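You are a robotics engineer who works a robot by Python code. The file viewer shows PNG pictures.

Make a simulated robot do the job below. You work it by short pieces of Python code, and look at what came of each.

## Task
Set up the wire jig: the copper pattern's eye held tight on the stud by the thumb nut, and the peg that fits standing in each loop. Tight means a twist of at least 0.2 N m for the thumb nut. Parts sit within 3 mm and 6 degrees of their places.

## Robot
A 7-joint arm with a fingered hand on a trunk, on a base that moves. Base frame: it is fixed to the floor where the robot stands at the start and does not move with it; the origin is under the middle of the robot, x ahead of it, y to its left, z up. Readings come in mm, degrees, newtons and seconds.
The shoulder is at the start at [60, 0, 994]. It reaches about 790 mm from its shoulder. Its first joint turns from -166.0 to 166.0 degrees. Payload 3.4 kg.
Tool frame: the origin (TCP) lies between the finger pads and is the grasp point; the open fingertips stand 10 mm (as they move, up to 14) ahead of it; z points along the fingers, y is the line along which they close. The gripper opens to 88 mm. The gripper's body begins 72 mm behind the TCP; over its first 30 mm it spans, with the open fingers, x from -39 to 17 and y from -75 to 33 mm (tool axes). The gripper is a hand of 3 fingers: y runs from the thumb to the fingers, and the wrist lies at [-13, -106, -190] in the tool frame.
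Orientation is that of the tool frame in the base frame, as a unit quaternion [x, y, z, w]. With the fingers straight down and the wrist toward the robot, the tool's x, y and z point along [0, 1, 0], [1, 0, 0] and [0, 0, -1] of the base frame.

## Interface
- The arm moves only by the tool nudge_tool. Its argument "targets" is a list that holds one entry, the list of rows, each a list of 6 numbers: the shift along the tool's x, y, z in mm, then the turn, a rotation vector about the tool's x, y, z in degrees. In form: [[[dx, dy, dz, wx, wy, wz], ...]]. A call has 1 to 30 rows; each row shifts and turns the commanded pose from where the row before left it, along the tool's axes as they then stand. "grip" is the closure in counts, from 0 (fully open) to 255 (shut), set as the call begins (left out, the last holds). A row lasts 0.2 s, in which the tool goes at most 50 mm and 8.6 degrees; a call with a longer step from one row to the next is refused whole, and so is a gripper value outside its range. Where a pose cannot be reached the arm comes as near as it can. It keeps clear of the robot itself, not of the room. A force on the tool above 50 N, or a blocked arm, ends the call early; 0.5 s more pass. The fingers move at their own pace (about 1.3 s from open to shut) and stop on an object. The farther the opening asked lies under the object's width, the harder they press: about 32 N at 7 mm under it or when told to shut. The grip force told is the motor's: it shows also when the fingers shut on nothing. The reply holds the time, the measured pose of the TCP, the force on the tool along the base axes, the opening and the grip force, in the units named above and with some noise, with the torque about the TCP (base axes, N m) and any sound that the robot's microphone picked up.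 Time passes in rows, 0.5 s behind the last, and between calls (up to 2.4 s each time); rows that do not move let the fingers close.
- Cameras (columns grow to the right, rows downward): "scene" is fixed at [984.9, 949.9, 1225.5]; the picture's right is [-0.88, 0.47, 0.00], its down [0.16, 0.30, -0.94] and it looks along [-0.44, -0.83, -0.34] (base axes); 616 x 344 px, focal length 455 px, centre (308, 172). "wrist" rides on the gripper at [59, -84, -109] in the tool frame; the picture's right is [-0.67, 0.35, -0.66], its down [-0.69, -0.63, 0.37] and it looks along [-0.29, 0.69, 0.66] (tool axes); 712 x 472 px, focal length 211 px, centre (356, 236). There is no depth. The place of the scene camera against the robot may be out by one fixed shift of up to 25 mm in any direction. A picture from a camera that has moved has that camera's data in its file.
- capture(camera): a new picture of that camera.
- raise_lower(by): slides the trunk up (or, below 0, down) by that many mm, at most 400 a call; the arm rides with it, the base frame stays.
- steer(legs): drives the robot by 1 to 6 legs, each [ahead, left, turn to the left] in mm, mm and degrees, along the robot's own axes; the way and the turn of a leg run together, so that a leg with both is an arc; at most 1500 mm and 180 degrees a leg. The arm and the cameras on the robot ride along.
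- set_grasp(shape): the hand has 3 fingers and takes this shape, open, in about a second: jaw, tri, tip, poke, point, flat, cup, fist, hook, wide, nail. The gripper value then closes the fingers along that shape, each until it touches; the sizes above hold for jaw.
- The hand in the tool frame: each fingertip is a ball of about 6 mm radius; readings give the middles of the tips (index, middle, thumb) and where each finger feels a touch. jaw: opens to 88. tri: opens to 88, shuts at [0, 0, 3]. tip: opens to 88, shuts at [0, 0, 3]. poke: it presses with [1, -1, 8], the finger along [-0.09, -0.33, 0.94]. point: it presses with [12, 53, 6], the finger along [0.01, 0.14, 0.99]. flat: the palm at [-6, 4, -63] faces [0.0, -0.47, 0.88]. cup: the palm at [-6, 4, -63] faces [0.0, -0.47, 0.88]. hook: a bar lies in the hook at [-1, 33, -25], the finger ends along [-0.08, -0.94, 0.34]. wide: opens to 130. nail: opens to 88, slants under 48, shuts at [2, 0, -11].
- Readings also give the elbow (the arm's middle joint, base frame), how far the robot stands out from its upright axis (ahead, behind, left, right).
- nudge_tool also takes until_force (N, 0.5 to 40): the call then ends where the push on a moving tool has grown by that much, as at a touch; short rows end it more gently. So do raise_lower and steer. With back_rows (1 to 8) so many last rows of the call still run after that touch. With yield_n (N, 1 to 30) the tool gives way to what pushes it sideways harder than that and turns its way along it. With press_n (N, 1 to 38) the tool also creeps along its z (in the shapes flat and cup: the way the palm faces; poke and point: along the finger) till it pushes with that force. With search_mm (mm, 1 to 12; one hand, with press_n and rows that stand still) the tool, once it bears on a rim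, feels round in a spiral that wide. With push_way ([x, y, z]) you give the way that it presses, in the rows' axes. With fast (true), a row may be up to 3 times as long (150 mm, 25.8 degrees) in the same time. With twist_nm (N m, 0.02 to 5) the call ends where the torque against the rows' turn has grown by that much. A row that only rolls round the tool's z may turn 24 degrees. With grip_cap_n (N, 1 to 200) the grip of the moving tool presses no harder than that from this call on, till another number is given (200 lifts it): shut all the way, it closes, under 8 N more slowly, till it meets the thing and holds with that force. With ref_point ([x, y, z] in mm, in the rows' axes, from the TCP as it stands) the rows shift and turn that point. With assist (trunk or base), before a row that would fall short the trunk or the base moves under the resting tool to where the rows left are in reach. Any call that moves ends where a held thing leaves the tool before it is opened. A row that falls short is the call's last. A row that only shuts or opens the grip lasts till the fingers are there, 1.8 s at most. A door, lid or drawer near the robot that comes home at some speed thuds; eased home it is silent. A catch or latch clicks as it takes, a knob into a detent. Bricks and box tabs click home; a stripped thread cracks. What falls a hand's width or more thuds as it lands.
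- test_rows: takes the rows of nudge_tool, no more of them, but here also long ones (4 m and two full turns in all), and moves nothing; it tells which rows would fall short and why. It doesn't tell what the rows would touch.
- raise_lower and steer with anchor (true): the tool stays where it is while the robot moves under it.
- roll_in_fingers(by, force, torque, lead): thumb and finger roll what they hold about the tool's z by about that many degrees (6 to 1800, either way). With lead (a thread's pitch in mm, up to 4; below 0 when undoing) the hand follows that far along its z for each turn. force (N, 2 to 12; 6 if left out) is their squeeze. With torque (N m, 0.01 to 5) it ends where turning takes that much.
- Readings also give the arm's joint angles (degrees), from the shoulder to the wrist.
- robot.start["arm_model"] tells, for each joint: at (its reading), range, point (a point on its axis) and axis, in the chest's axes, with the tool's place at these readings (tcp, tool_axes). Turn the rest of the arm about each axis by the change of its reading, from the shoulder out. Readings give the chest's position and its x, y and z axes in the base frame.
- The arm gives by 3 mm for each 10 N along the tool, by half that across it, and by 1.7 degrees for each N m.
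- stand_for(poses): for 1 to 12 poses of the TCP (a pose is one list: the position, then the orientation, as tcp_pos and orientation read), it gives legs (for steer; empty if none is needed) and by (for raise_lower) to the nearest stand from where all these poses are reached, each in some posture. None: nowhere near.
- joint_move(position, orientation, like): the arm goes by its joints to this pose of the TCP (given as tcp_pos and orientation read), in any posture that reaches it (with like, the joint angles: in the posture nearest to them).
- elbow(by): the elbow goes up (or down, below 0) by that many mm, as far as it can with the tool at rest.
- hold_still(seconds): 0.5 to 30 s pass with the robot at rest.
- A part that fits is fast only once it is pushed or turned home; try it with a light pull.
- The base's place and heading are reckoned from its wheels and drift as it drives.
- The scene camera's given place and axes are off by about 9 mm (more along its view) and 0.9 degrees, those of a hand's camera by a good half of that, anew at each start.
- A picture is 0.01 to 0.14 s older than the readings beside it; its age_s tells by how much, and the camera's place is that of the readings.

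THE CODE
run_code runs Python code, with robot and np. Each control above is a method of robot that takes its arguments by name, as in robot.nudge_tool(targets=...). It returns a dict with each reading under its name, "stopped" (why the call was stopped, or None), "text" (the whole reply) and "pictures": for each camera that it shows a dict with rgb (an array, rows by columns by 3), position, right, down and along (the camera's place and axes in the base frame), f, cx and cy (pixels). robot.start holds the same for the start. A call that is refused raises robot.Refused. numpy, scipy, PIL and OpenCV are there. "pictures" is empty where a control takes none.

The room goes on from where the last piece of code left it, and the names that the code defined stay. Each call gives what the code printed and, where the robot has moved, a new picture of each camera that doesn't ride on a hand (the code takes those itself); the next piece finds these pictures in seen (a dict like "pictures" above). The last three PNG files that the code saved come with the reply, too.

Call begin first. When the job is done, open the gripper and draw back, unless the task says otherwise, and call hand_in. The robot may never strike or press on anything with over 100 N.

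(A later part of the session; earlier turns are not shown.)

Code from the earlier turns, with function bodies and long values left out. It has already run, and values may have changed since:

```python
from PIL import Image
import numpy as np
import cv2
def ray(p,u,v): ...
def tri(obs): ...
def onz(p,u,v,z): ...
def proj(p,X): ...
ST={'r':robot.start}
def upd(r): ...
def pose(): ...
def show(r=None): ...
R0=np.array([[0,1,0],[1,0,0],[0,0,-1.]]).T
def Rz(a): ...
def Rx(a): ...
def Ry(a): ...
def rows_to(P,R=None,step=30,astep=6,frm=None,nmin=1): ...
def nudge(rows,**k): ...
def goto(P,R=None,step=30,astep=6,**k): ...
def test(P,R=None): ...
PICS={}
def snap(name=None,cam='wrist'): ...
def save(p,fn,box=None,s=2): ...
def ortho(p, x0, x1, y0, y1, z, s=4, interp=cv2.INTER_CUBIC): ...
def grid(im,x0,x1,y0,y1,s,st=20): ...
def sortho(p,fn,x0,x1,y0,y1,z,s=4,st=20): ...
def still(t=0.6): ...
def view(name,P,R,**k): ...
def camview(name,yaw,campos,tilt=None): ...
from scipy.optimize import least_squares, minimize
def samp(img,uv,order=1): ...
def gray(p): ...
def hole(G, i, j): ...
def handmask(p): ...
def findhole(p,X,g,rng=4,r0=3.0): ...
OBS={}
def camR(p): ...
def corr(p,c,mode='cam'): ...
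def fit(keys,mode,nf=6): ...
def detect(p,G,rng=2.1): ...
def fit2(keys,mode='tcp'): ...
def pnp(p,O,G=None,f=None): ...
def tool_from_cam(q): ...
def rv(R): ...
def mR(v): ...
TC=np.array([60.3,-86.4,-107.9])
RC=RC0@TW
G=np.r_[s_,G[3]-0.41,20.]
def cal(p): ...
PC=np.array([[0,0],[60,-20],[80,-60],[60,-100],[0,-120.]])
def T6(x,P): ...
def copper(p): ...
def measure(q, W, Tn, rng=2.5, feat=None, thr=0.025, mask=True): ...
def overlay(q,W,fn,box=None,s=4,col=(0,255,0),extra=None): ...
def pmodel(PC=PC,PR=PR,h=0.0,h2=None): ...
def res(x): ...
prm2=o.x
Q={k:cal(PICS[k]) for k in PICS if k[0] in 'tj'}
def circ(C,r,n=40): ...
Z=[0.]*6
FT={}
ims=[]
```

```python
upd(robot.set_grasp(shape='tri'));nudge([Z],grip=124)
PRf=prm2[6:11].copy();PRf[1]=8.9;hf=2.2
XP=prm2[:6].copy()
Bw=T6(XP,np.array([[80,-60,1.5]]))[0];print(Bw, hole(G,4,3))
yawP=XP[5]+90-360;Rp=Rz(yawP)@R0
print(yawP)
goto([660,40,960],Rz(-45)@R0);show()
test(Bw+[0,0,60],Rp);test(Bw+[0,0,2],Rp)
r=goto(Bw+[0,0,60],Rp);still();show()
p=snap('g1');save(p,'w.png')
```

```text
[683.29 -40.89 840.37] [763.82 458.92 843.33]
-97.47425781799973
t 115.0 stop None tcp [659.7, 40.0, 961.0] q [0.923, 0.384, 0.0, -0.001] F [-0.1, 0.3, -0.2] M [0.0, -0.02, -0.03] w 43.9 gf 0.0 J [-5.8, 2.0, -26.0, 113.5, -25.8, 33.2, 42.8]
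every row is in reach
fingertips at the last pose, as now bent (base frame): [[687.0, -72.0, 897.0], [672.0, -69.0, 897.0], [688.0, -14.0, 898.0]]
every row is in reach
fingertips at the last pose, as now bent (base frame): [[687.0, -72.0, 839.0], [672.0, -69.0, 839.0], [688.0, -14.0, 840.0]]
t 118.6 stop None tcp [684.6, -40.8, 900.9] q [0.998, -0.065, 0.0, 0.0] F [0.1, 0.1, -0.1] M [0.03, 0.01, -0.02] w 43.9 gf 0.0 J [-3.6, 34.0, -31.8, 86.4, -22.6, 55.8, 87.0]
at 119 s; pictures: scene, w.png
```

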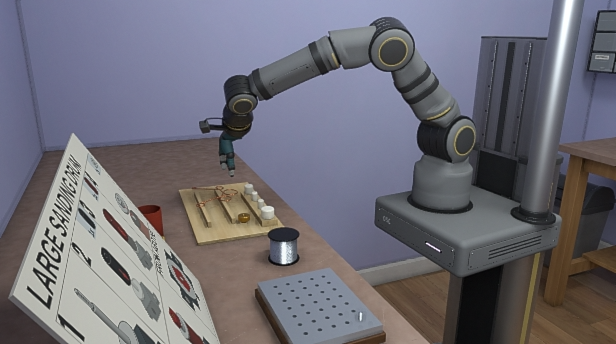

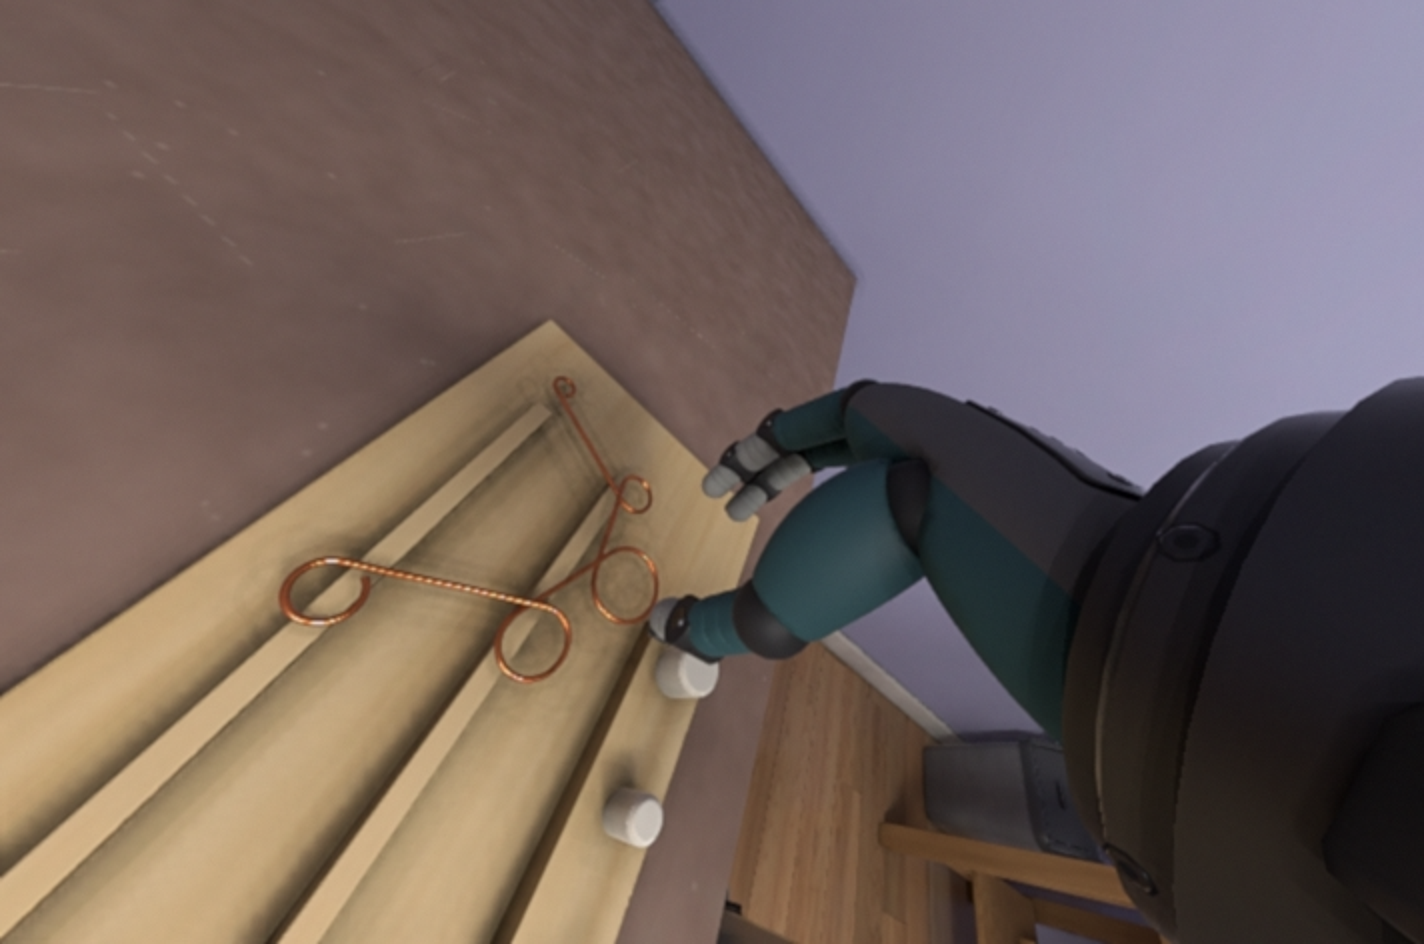

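```python
PM,PNn,PL,PT=pmodel(PC,PRf,hf);PTn=np.cross(PNn,[0,0,1.])
def fingermask(p,ft=None,rad=8):
    q=cal(p) if 'cald' not in p else p
    ft=np.array(ST['r']['fingertips']) if ft is None else ft
    m=np.zeros((472,712),np.uint8)
    Rt=camR(q)@RC.T;tt=q['position']-Rt@TC
    for f_ in ft:
        for dz in np.arange(0,40,3):
            X=tt+Rt@(f_+[0,0,-dz]);uv=proj(q,X);d=(X-q['position'])@q['along']
            cv2.circle(m,(int(uv[0]),int(uv[1])),int(rad*q['f']/d),1,-1)
    cv2.fillPoly(m,[(np.array([(745,580),(800,500),(740,470),(770,405),(860,370),(1424,370),(1424,944),(1060,944),(1060,750),(920,590),(800,660),(740,660)])//2).astype(np.int32)],1)
    return m
def fitpat(q,x0,mask=False,feat=None,thr=0.025,prior=None,rngs=(5,4,2.5,2,2),verbose=True):
    x=np.array(x0,float)
    for rng in rngs:
        m=measure(q,T6(x,PM),T6(x,PTn)-x[:3],rng,feat,thr,mask);idx=m[:,0].astype(int)
        def res(y):
            r=((proj(q,T6(y,PM[idx]))-m[:,1:3])*m[:,3:5]).sum(1)
            return r if prior is None else np.r_[r,(y-x0)*prior]
        o=least_squares(res,x,loss='soft_l1',f_scale=.3);x=o.x
    if verbose: print('pat',x,'n',len(idx),np.bincount(PL[idx],minlength=9),'rms %.2f'%np.sqrt(np.mean(o.fun**2)))
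    return x
def intool(q,X):
    Rt=camR(q)@RC.T;tt=q['position']-Rt@TC
    return (np.array(X)-tt)@Rt
KP=np.c_[PC,[0,1.1,1.1,1.1,0]]
q=cal(PICS['g1']);x=fitpat(q,XP,fingermask(PICS['g1']));print(intool(q,T6(x,KP)),T6(x,KP))
r=nudge([Z],grip=135);print(r['grip_width'],r['fingertips'])
Bw=T6(x,KP)[2]
r=goto([Bw[0],Bw[1],863],Rp,step=15);still();show()
p=snap('g2');q=cal(p);x=fitpat(q,XP,fingermask(p));print(intool(q,T6(x,KP)),T6(x,KP),ST['r']['fingertips'])
overlay(q,T6(x,PM),'o.png',(100,130,460,400),3.5,extra=p['tcp']+np.array(ST['r']['fingertips'])@p['R'].T)
```

```text
pat [ 754.02 -109.49  840.05   -0.06    0.05  172.44] n 204 [11 24 34 30 23 24 17 19 22] rms 0.39
[[ 77.79  59.12  60.78]
 [ 17.82  39.03  59.69]
 [ -2.12  -1.    59.76]
 [ 17.94 -40.97  59.84]
 [ 77.97 -60.88  60.99]] [[ 754.02 -109.49  840.05]
 [ 697.18  -81.78  841.17]
 [ 682.61  -39.49  841.14]
 [ 707.69   -2.47  841.08]
 [ 769.8     9.47  839.91]]
40.7 [[6.4, 27.5, 2.6], [-7.8, 27.3, 3.2], [-0.3, -25.9, 1.7]]
t 121.0 stop None tcp [682.8, -40.5, 863.6] q [0.998, -0.065, 0.0, -0.001] F [-0.1, 0.1, 0.0] M [0.0, -0.03, -0.02] w 41.4 gf 0.0 J [-3.9, 37.4, -31.6, 89.2, -22.6, 50.8, 90.1]
pat [ 753.53 -110.74  841.23   -0.22    0.11  172.34] n 189 [12 22 22 30 24 24 15 17 23] rms 0.42
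[[ 79.33  60.31  22.5 ]
 [ 19.37  40.18  21.35]
 [ -0.54   0.14  21.4 ]
 [ 19.54 -39.82  21.51]
 [ 79.58 -59.69  22.74]] [[ 753.53 -110.74  841.23]
 [ 696.73  -82.92  842.33]
 [ 682.24  -40.61  842.2 ]
 [ 707.4    -3.63  842.01]
 [ 769.52    8.19  840.74]] [[6.4, 27.5, 2.6], [-7.7, 25.6, 3.5], [0.6, -27.1, 2.3]]
at 121 s; pictures: scene, o.png
```

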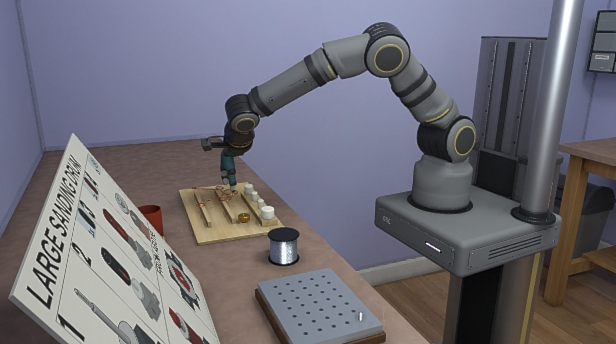

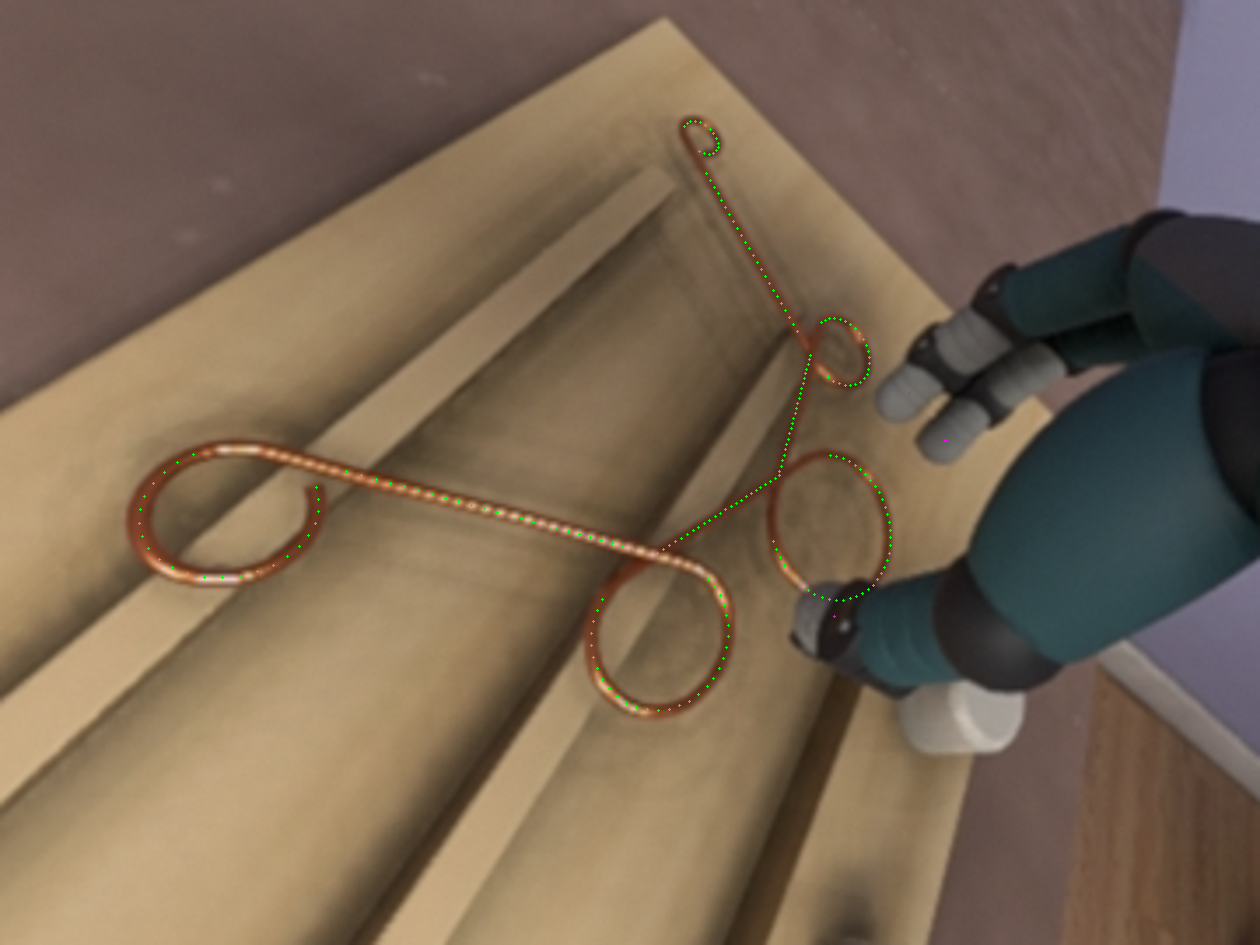

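```python
r=nudge([[0,0,19.0/5,0,0,0]]*5,until_force=3);still();show()
p=snap('g3');q=cal(p);x=fitpat(q,x,fingermask(p));print(intool(q,T6(x,KP)),T6(x,KP),ST['r']['fingertips'])
overlay(q,T6(x,PM),'o.png',(100,130,460,400),3.5,extra=p['tcp']+np.array(ST['r']['fingertips'])@p['R'].T)
print(ST['r']['text'])
```

```text
t 123.0 stop None tcp [682.4, -40.6, 843.5] q [0.998, -0.065, 0.0, -0.001] F [-0.3, 0.1, 0.2] M [0.01, -0.01, -0.01] w 41.4 gf 0.1 J [-3.9, 39.4, -31.5, 90.1, -22.5, 48.5, 91.6]
pat [ 753.61 -110.89  839.58   -0.05    0.36  172.26] n 172 [ 9 16 11 28 24 24 20 17 23] rms 0.53
[[ 79.77  60.41   3.81]
 [ 19.87  40.15   2.46]
 [  0.04   0.06   2.43]
 [ 20.21 -39.85   2.58]
 [ 80.29 -59.59   3.98]] [[ 753.61 -110.89  839.58]
 [ 696.86  -83.    841.02]
 [ 682.42  -40.67  841.07]
 [ 707.63   -3.72  840.88]
 [ 769.76    8.02  839.38]] [[6.4, 27.5, 2.6], [-7.7, 25.6, 3.5], [0.6, -27.1, 2.3]]
clock: 123.0
tcp_pos: [682.4, -40.6, 843.5]
orientation: [0.998, -0.065, 0.0, -0.001]
force: [-0.3, 0.1, 0.2]
mean force: [0.17, -0.16, -0.24]
moment: [0.01, -0.01, -0.01]
grip_width: 41.4
gripper_force: 0.1
shape: tri
fingertips: [[6.4, 27.5, 2.6], [-7.7, 25.6, 3.5], [0.6, -27.1, 2.3]]
joint angles: [-3.9, 39.4, -31.5, 90.1, -22.5, 48.5, 91.6]
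elbow: [444.7, 212.0, 1176.1]
trunk travel left (down, up): [-467.0, 123.0]
robot x, y, heading: [193.9, 212.7, 0.1]
stands out: [575.0, 278.0, 279.0, 313.0]
chest position: [199.2, 218.1, 992.0]
chest axes: [[1.0, -0.0001, 0.0001], [0.0001, 1.0, -0.0003], [-0.0001, 0.0003, 1.0]]
at 123 s; pictures: scene, o.png
```

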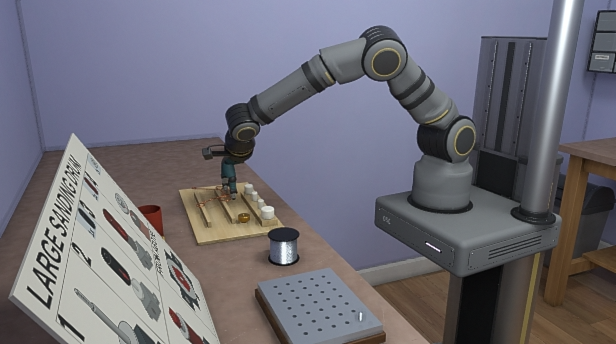

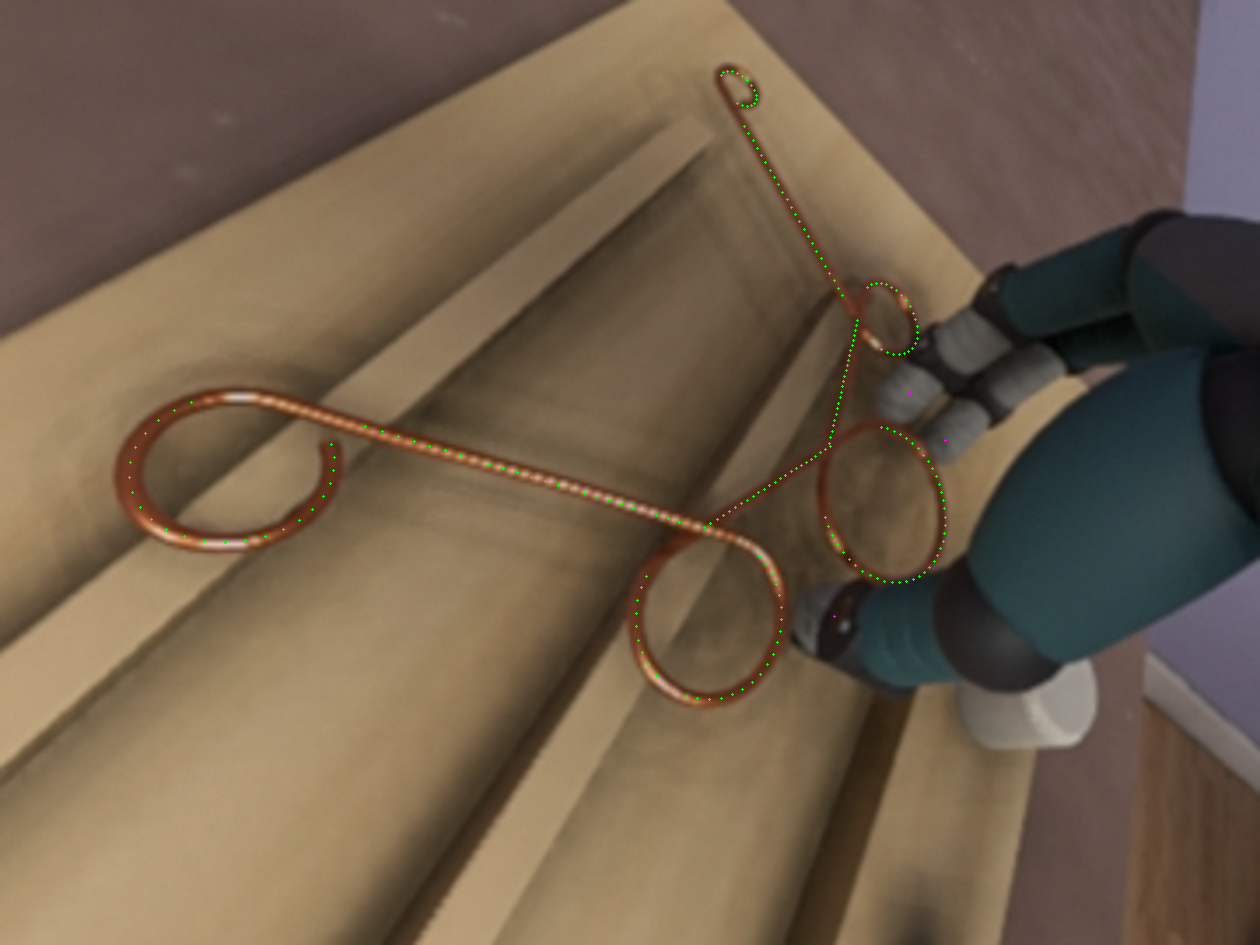

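```python
r=nudge([[0,0,0.8,0,0,0],Z])
r=nudge([Z],grip=255,grip_cap_n=7);r=still(1.0);print(r['text'])
p=snap('g4');q=cal(p);x=fitpat(q,x,fingermask(p));print(intool(q,T6(x,KP)),T6(x,KP),ST['r']['fingertips'])
overlay(q,T6(x,PM),'o.png',(100,130,460,400),3.5,extra=p['tcp']+np.array(ST['r']['fingertips'])@p['R'].T)
```

```text
clock: 126.2
tcp_pos: [682.2, -40.7, 842.9]
orientation: [0.998, -0.066, 0.0, -0.001]
force: [0.0, -0.8, -0.1]
mean force: [-0.09, 0.07, -0.04]
moment: [-0.01, -0.01, -0.07]
grip_width: 7.3
gripper_force: 6.5
shape: tri
fingertips: [[7.0, 5.1, 2.6], [-7.5, 3.1, 1.9], [0.9, -13.7, 2.7]]
touch: [[9.2, 10.5, -10.5], [-6.7, 14.2, -13.5], [-1.6, -16.4, -15.7]]
joint angles: [-3.9, 39.5, -31.6, 90.1, -22.5, 48.4, 91.7]
elbow: [444.7, 212.0, 1176.1]
trunk travel left (down, up): [-467.0, 123.0]
robot x, y, heading: [193.9, 212.7, 0.1]
stands out: [575.0, 278.0, 279.0, 296.0]
chest position: [199.2, 218.0, 992.0]
chest axes: [[1.0, -0.0002, 0.0001], [0.0002, 1.0, -0.0002], [-0.0001, 0.0002, 1.0]]
pat [748.03 -98.52 828.6   15.08  15.26 171.22] n 44 [ 0 12  0  3  2 24  3  0  0] rms 0.41
[[ 72.96  48.51  14.3 ]
 [ 17.01  30.12  -8.78]
 [ -0.01  -8.61 -23.3 ]
 [ 21.17 -47.9  -25.98]
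 [ 79.19 -68.52 -11.49]] [[748.03 -98.52 828.6 ]
 [695.05 -72.81 851.69]
 [683.35 -32.16 866.19]
 [709.58   3.97 868.84]
 [769.82  16.65 854.32]] [[7.0, 5.1, 2.6], [-7.5, 3.1, 1.9], [0.9, -13.7, 2.7]]
at 126 s; pictures: scene, o.png
```

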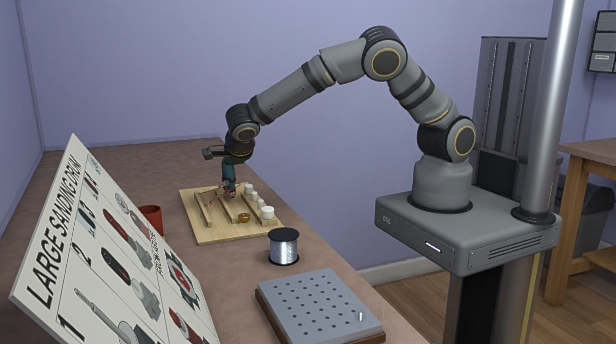

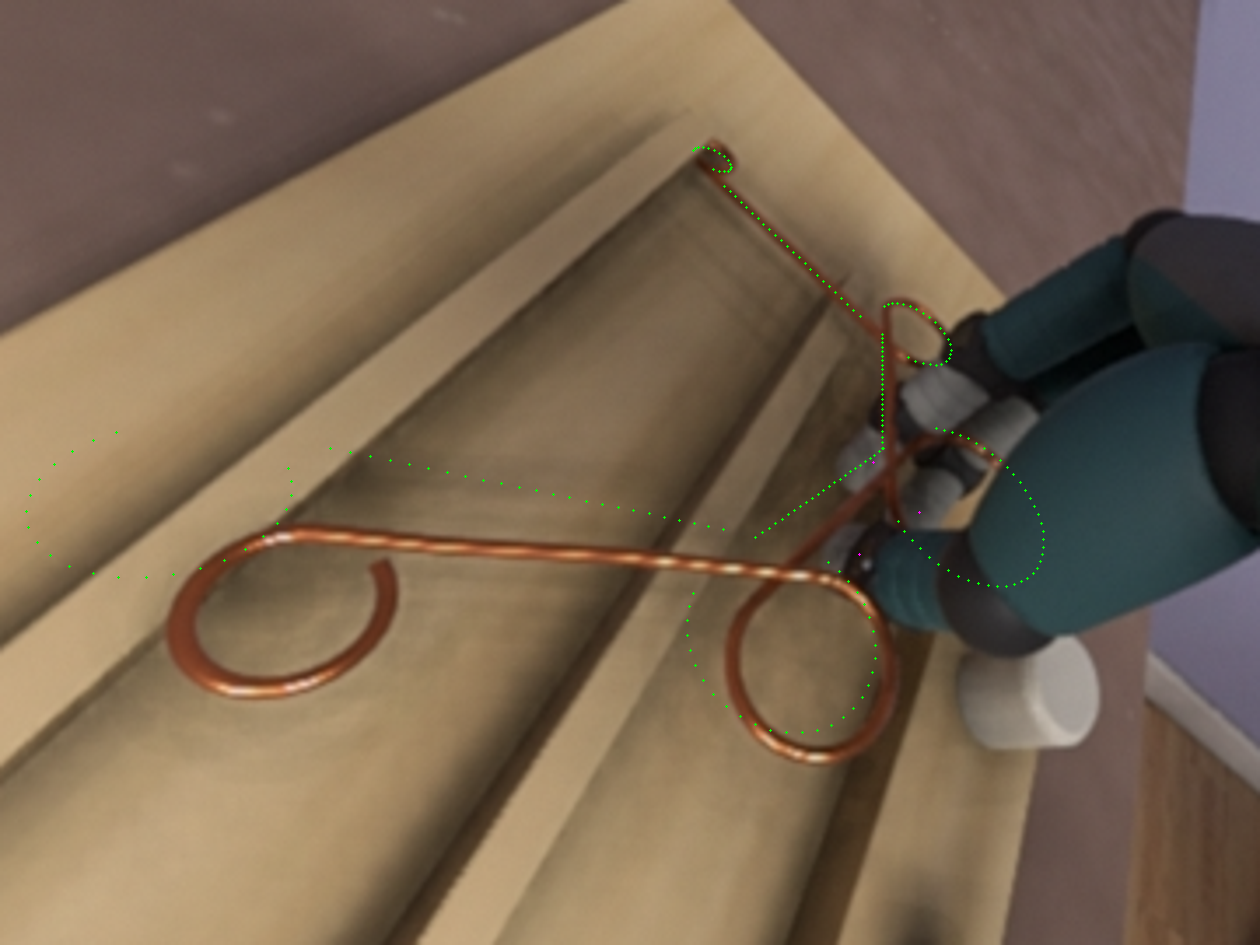

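```python
def initpat(q,uvs,idx,x0):
    o=least_squares(lambda y:(proj(q,T6(y,KP[idx]))-uvs).ravel(),x0);print('init',o.x,o.fun);return o.x
uv=np.array([(716,158),(917,335),(812,667),(290,608)])/3.5+[100,130]
x=initpat(q,uv,[0,1,3,4],XP)
x=fitpat(q,x,False,rngs=(6,5,4,4,4));print(intool(q,T6(x,KP)),T6(x,KP))
overlay(q,T6(x,PM),'o.png',(100,130,460,400),3.5,extra=p['tcp']+np.array(ST['r']['fingertips'])@p['R'].T)
save(snap(cam='scene'),'s.png',(180,140,280,240),9)
```

```text
init [747.83 -99.91 828.39   7.13  14.13 177.11] [-0.24 -0.17  0.35  0.41 -0.08 -0.25  0.    0.07]
pat [ 747.88 -100.16  827.51    7.71   15.08  177.2 ] n 140 [ 0 13  8 25 24 24 10 14 22] rms 0.59
[[ 73.03  50.16  15.39]
 [ 14.42  36.35  -3.97]
 [ -7.49  -1.31 -14.09]
 [  8.98 -42.88 -13.6 ]
 [ 64.87 -68.69   0.95]] [[ 747.88 -100.16  827.51]
 [ 691.65  -78.64  846.89]
 [ 674.96  -38.4   856.99]
 [ 696.82    0.61  856.47]
 [ 755.65   18.72  841.88]]
at 126 s; pictures: o.png, s.png
```

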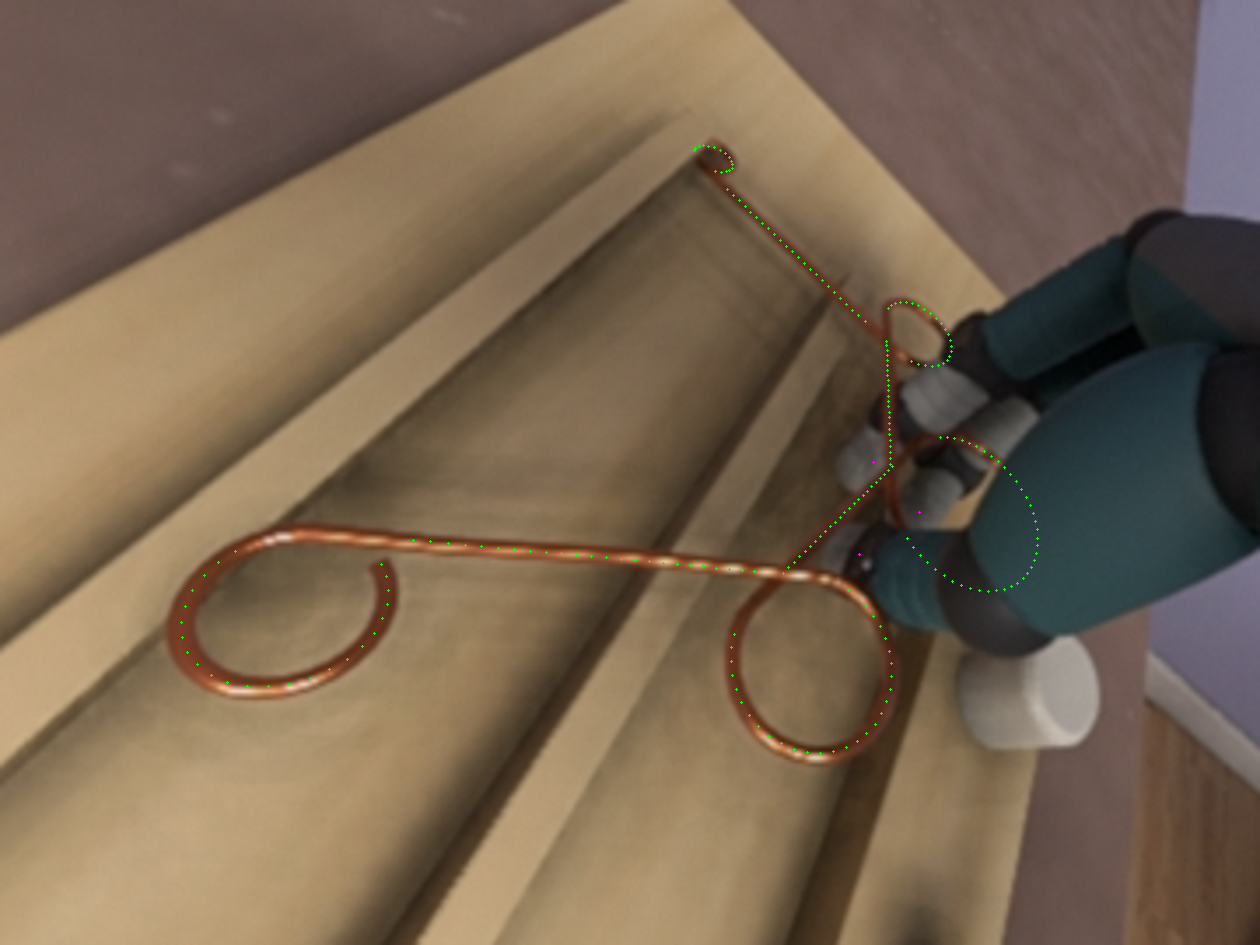

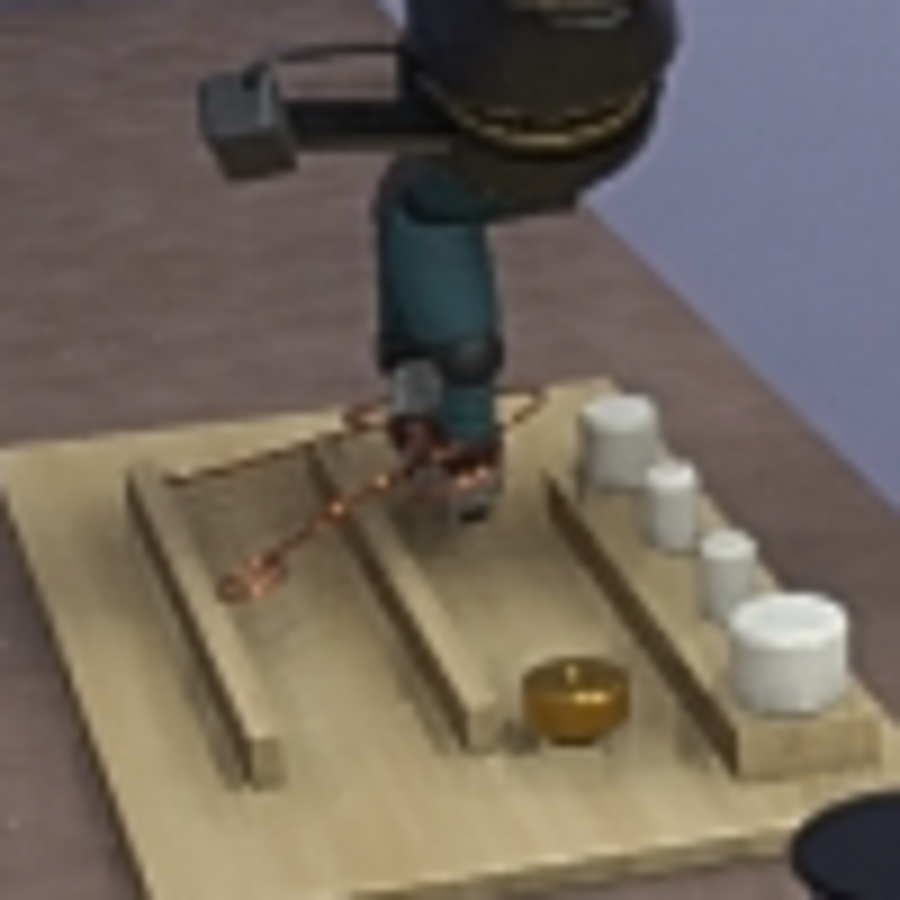

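```python
def toolT(q):
    Rt=camR(q)@RC.T;return q['position']-Rt@TC,Rt
def xR(x): return mR(np.r_[x[3:5],0])@Rz(x[5])
def R2x(t,R,x0):
    o=least_squares(lambda a:rv(xR(np.r_[0,0,0,a]).T@R),x0[3:6]);return np.r_[t,o.x]
def carry(x,q0,q1):
    t0,R0_=toolT(q0);t1,R1_=toolT(q1);D=R1_@R0_.T
    x0=x.copy();x0[5]+=np.degrees(np.arctan2(D[1,0],D[0,0]))
    return R2x(t1+D@(x[:3]-t0),D@xR(x),x0)
def up(d,n=None,**k):
    p0,R=pose();n=n or max(1,int(np.ceil(abs(d)/4)))
    return nudge([[*(R.T@[0,0,d/n]),0,0,0]]*n,**k)
for d in (5,5):
    r=up(d);r=still();print(r['stopped'],r['tcp_pos'],r['grip_width'],r['gripper_force'],r['fingertips'],r.get('touch'))
    p=snap();q1=cal(p);x=carry(x,q,q1);q=q1
    x=fitpat(q,x,False,rngs=(6,5,4,4,4));print(intool(q,T6(x,KP)))
overlay(q,T6(x,PM),'o.png',(100,130,460,400),3.5)
```

```text
None [681.0, -40.5, 847.9] 6.0 7.2 [[7.2, 3.5, 2.8], [-6.9, 0.3, 0.9], [-0.3, -12.0, 0.9]] [[8.8, 9.7, -14.7], [-4.5, 14.6, -19.9], [-1.1, -15.4, -19.5]]
pat [744.8  -96.98 827.93   6.68  23.6  179.59] n 137 [ 1 15  8 16 24 24 10 16 23] rms 0.55
[[ 70.66  47.62  19.97]
 [ 14.76  36.08  -7.29]
 [ -7.38  -0.75 -19.67]
 [  6.71 -43.04 -15.99]
 [ 58.58 -71.06   6.92]]
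None [682.1, -40.2, 854.1] 6.0 7.0 [[7.4, 2.3, 2.5], [-6.9, 0.3, 0.9], [-0.7, -11.0, 1.2]] [[8.5, 8.9, -14.4], None, [-0.8, -18.9, -21.2]]
pat [745.19 -92.83 829.49   9.59  26.03 181.11] n 147 [ 1 16  8 23 24 24 11 17 23] rms 0.58
[[ 69.43  43.91  24.65]
 [ 14.71  34.85  -5.77]
 [ -7.34  -0.86 -21.22]
 [  5.96 -43.51 -19.29]
 [ 56.3  -73.63   4.37]]
at 129 s; pictures: scene, o.png
```

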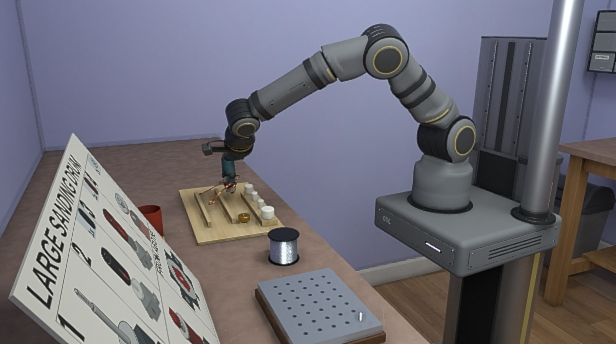

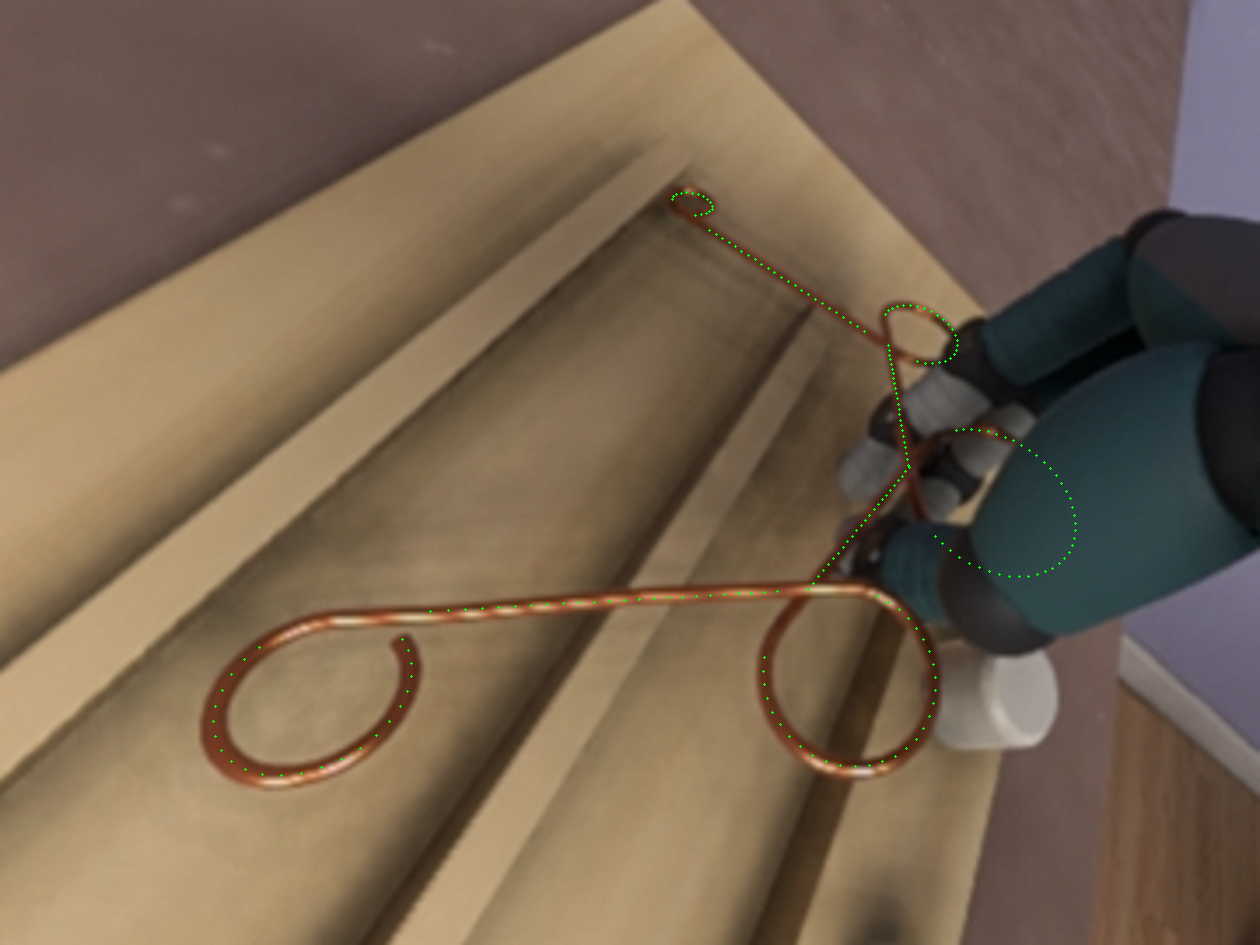

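```python
def track(rngs=(6,5,4,4,4),**k):
    global p,q,x
    p=snap();q1=cal(p);x=carry(x,q,q1);q=q1
    x=fitpat(q,x,False,rngs=rngs,**k);print(np.c_[intool(q,T6(x,KP)),T6(x,KP)])
def st():
    r=ST['r'];print(r['stopped'],r['tcp_pos'],'F',r.get('mean force',r['force']),'w',r['grip_width'],'gf',r['gripper_force'],r['fingertips'],r.get('touch'))
for d in (5,):
    r=up(d);r=still();st();track()
overlay(q,T6(x,PM),'o.png',(100,130,460,400),3.5)
```

```text
None [681.5, -40.7, 858.5] F [-0.63, 0.25, 0.16] w 5.1 gf 6.5 [[5.8, 2.1, 2.3], [-7.6, -1.0, 0.2], [-0.6, -10.8, 1.1]] [[8.1, 7.4, -16.5], None, [-1.0, -19.1, -22.7]]
pat [745.37 -86.7  830.5    9.9   28.92 185.15] n 153 [ 1 18  8 26 24 24 12 17 23] rms 0.57
[[ 69.34  37.26  27.98 745.37 -86.7  830.5 ]
 [ 15.53  32.74  -4.96 692.62 -75.19 863.45]
 [ -8.05  -0.96 -22.53 673.65 -38.7  881.03]
 [  2.43 -44.42 -21.53 689.72   3.02 880.03]
 [ 49.69 -78.48   3.13 741.02  30.61 855.37]]
at 131 s; pictures: scene, o.png
```

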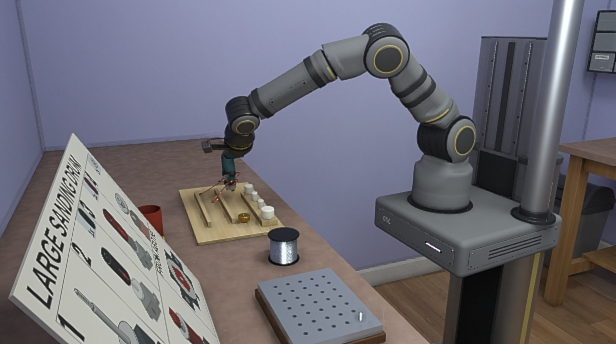

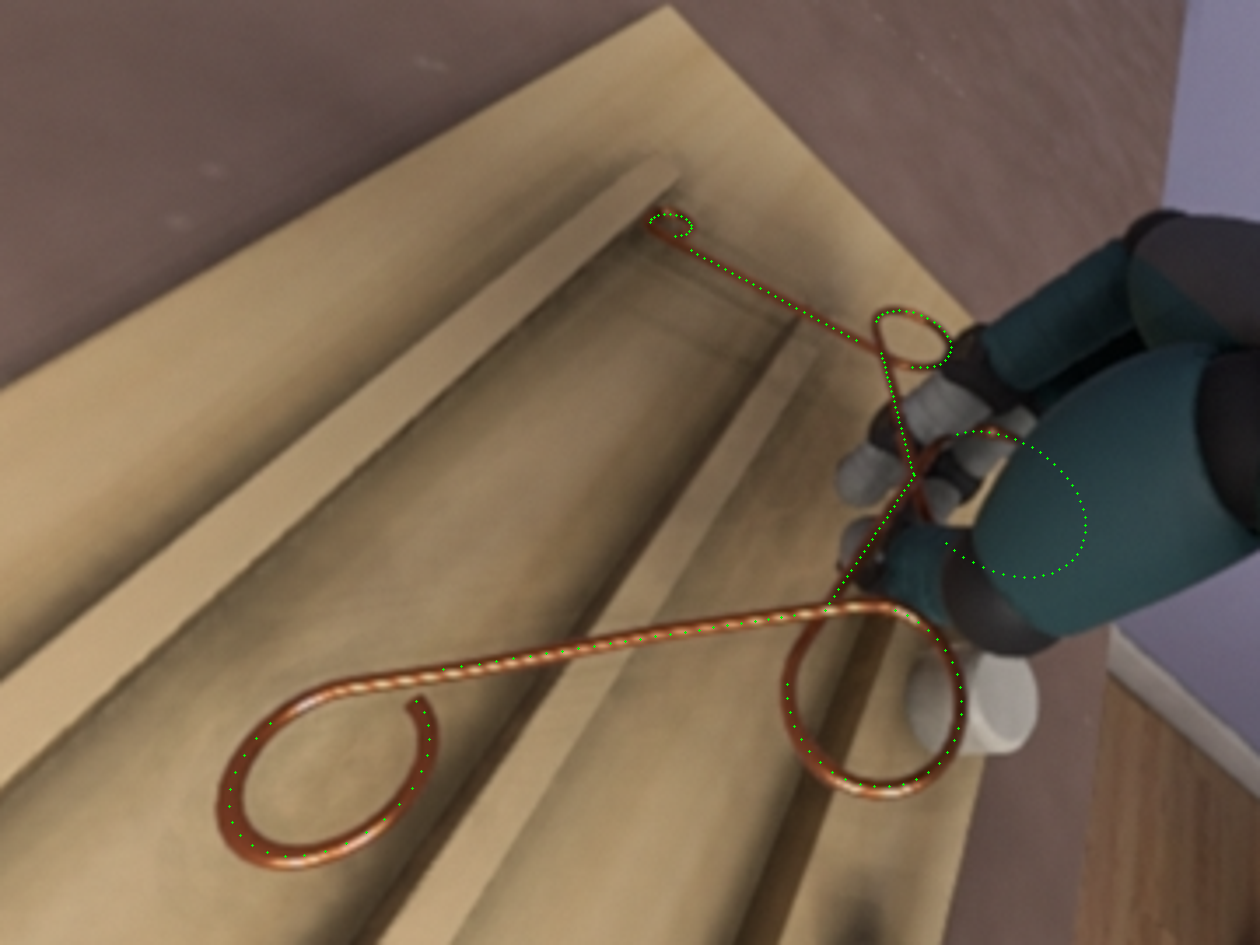

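```python
for d in (5,5):
    r=up(d);r=still();st();track()
overlay(q,T6(x,PM),'o.png',(100,130,460,400),3.5)
```

```text
None [681.5, -40.6, 862.9] F [-0.03, -0.17, -0.13] w 5.1 gf 7.3 [[5.2, 1.1, 2.8], [-7.6, -1.0, 0.2], [-0.6, -10.8, 1.1]] [[8.8, 7.9, -16.0], None, [-1.1, -19.4, -22.7]]
pat [745.86 -85.56 834.71  10.02  28.9  185.86] n 152 [ 1 18  9 26 24 24 14 13 23] rms 0.56
[[ 69.68  36.17  28.18 745.86 -85.56 834.71]
 [ 15.8   32.45  -4.75 692.92 -74.84 867.63]
 [ -8.14  -0.87 -22.55 673.54 -38.68 885.45]
 [  1.9  -44.45 -21.9  689.19   3.21 884.82]
 [ 48.83 -79.17   2.45 740.27  31.51 860.5 ]]
None [682.5, -40.6, 868.0] F [-0.77, 0.03, -0.41] w 3.7 gf 6.7 [[6.5, -0.1, 1.3], [-7.5, -1.1, 1.3], [-1.1, -10.1, 1.2]] [[9.5, 7.2, -16.0], None, [-0.4, -19.1, -23.7]]
pat [746.55 -82.44 837.36   9.78  32.22 187.87] n 146 [ 1 19  8 24 24 24 13 10 23] rms 0.62
[[ 69.03  32.93  30.71 746.55 -82.44 837.36]
 [ 16.88  31.54  -5.07 695.06 -74.09 873.13]
 [ -7.29  -0.69 -24.49 675.37 -38.91 892.49]
 [  1.07 -44.61 -23.79 689.48   3.53 891.7 ]
 [ 45.32 -81.3    2.62 738.19  33.98 865.22]]
at 133 s; pictures: scene, o.png
```

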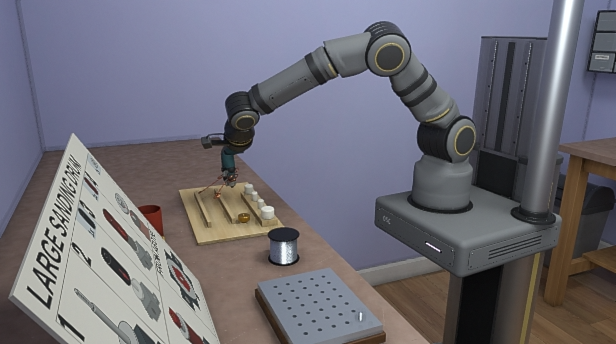

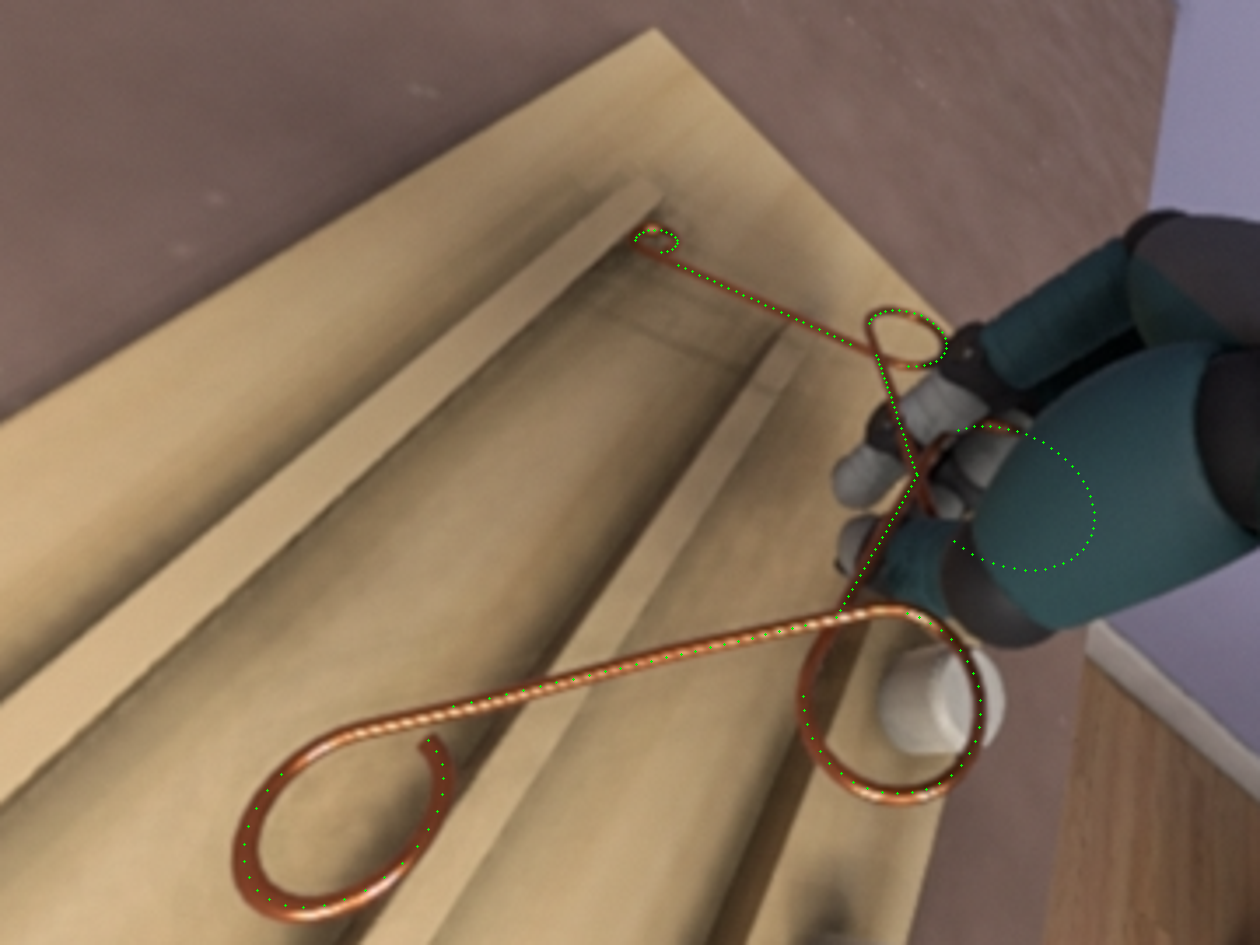

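```python
def hand_for(xd,x,q):
    # tool pose that puts the held pattern at xd
    t,R=toolT(q);D=xR(xd)@xR(x).T
    return xd[:3]+D@(t-x[:3]),D@R
def patpose(yaw,pitch,B,roll=0,k=2):
    R=Rz(yaw)@Ry(-pitch)@Rx(roll);t=np.array(B)-R@KP[k]
    return R2x(t,R,np.array([0,0,0,0,0,yaw]))
r=up(12);r=still();st();track()
xd=patpose(174.3,12,[688,-10,854.5]);print(xd,T6(xd,KP))
t,R=hand_for(xd,x,q);print(t,rv(R@Rp.T),t+np.array(ST['r']['fingertips'])@R.T)
test(t+[0,0,25],R)
```

```text
None [682.6, -41.5, 878.8] F [0.17, 0.12, 0.05] w 3.4 gf 7.3 [[6.5, -0.1, 1.3], [-7.5, -1.1, 1.3], [-1.1, -10.1, 1.2]] [[8.1, 6.9, -17.2], None, [-0.7, -20.1, -24.5]]
pat [749.97 -81.31 850.73   9.57  29.6  189.66] n 155 [ 2 21  7 27 23 24 16 12 23] rms 0.62
[[ 72.04  30.58  28.07 749.97 -81.31 850.73]
 [ 18.2   30.97  -5.13 696.55 -74.6  883.93]
 [ -7.63  -0.37 -23.86 675.08 -40.13 902.66]
 [ -0.27 -44.48 -24.27 688.2    2.63 903.07]
 [ 44.33 -82.6   -0.64 737.44  34.53 879.43]]
[759.68 -77.45 836.79   1.19  11.94 174.3 ] [[759.68 -77.45 836.79]
 [703.49 -51.75 850.34]
 [688.   -10.   854.5 ]
 [711.44  27.86 850.34]
 [771.6   41.95 836.79]]
[700.49 -19.1  834.78] [-13.7  -16.17 -13.79] [[706.63 -21.44 835.66]
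 [694.56 -16.04 830.96]
 [703.7   -9.88 831.72]]
every row is in reach
fingertips at the last pose, as now bent (base frame): [[707.0, -21.0, 861.0], [693.0, -15.0, 857.0], [703.0, -9.0, 858.0]]
at 135 s; pictures: scene
```

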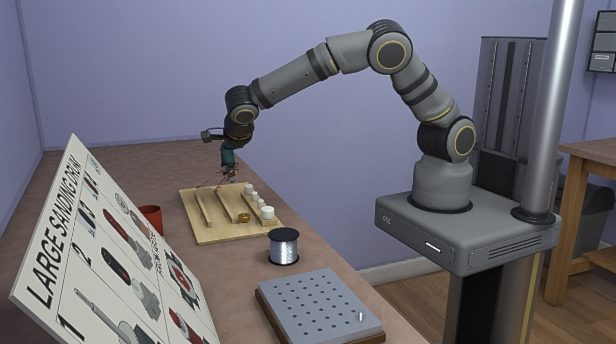

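```python
OPEN=np.array([[7,26,3],[-7,26,3],[0,-26,2.5]])
xd=patpose(176,15,[685,-10,863],roll=0);print(xd,T6(xd,KP))
t,R=hand_for(xd,x,q);print(t,rv(R@Rp.T),t+np.array(ST['r']['fingertips'])@R.T,t+OPEN@R.T)
goto(t+[0,0,25],R,step=6,astep=2.5);still();st();track()
overlay(q,T6(x,PM),'o.png',(100,130,460,400),3.5)
```

```text
[757.62 -75.22 841.23   1.05  14.96 176.  ] [[757.62 -75.22 841.23]
 [701.48 -51.25 857.82]
 [685.   -10.   863.  ]
 [707.06  28.55 857.82]
 [765.99  44.48 841.23]]
[696.71 -18.65 842.61] [-13.54 -13.37 -11.77] [[702.95 -20.81 843.16]
 [690.5  -15.76 839.12]
 [699.47  -9.33 839.43]] [[694.63 -45.43 846.19]
 [681.83 -41.29 842.32]
 [706.3    4.66 835.77]]
None [695.5, -18.6, 869.3] F [0.4, -0.22, -0.1] w 3.0 gf 6.5 [[6.5, -0.1, 1.3], [-7.9, -1.8, 1.5], [0.0, -9.8, 1.1]] [[8.0, 7.3, -16.9], None, [-0.6, -19.6, -23.1]]
pat [756.09 -75.56 868.52   0.8   14.88 175.55] n 148 [ 3 20  8 23 24 24 14  9 23] rms 0.52
[[ 71.9   31.45  27.53 756.09 -75.56 868.52]
 [ 17.95  31.1   -5.49 700.1  -51.09 884.88]
 [ -7.61  -0.61 -23.97 683.9   -9.7  889.77]
 [  0.22 -44.64 -24.18 706.24  28.67 884.38]
 [ 45.31 -82.16  -0.51 765.3   44.08 867.77]]
at 138 s; pictures: scene, o.png
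```

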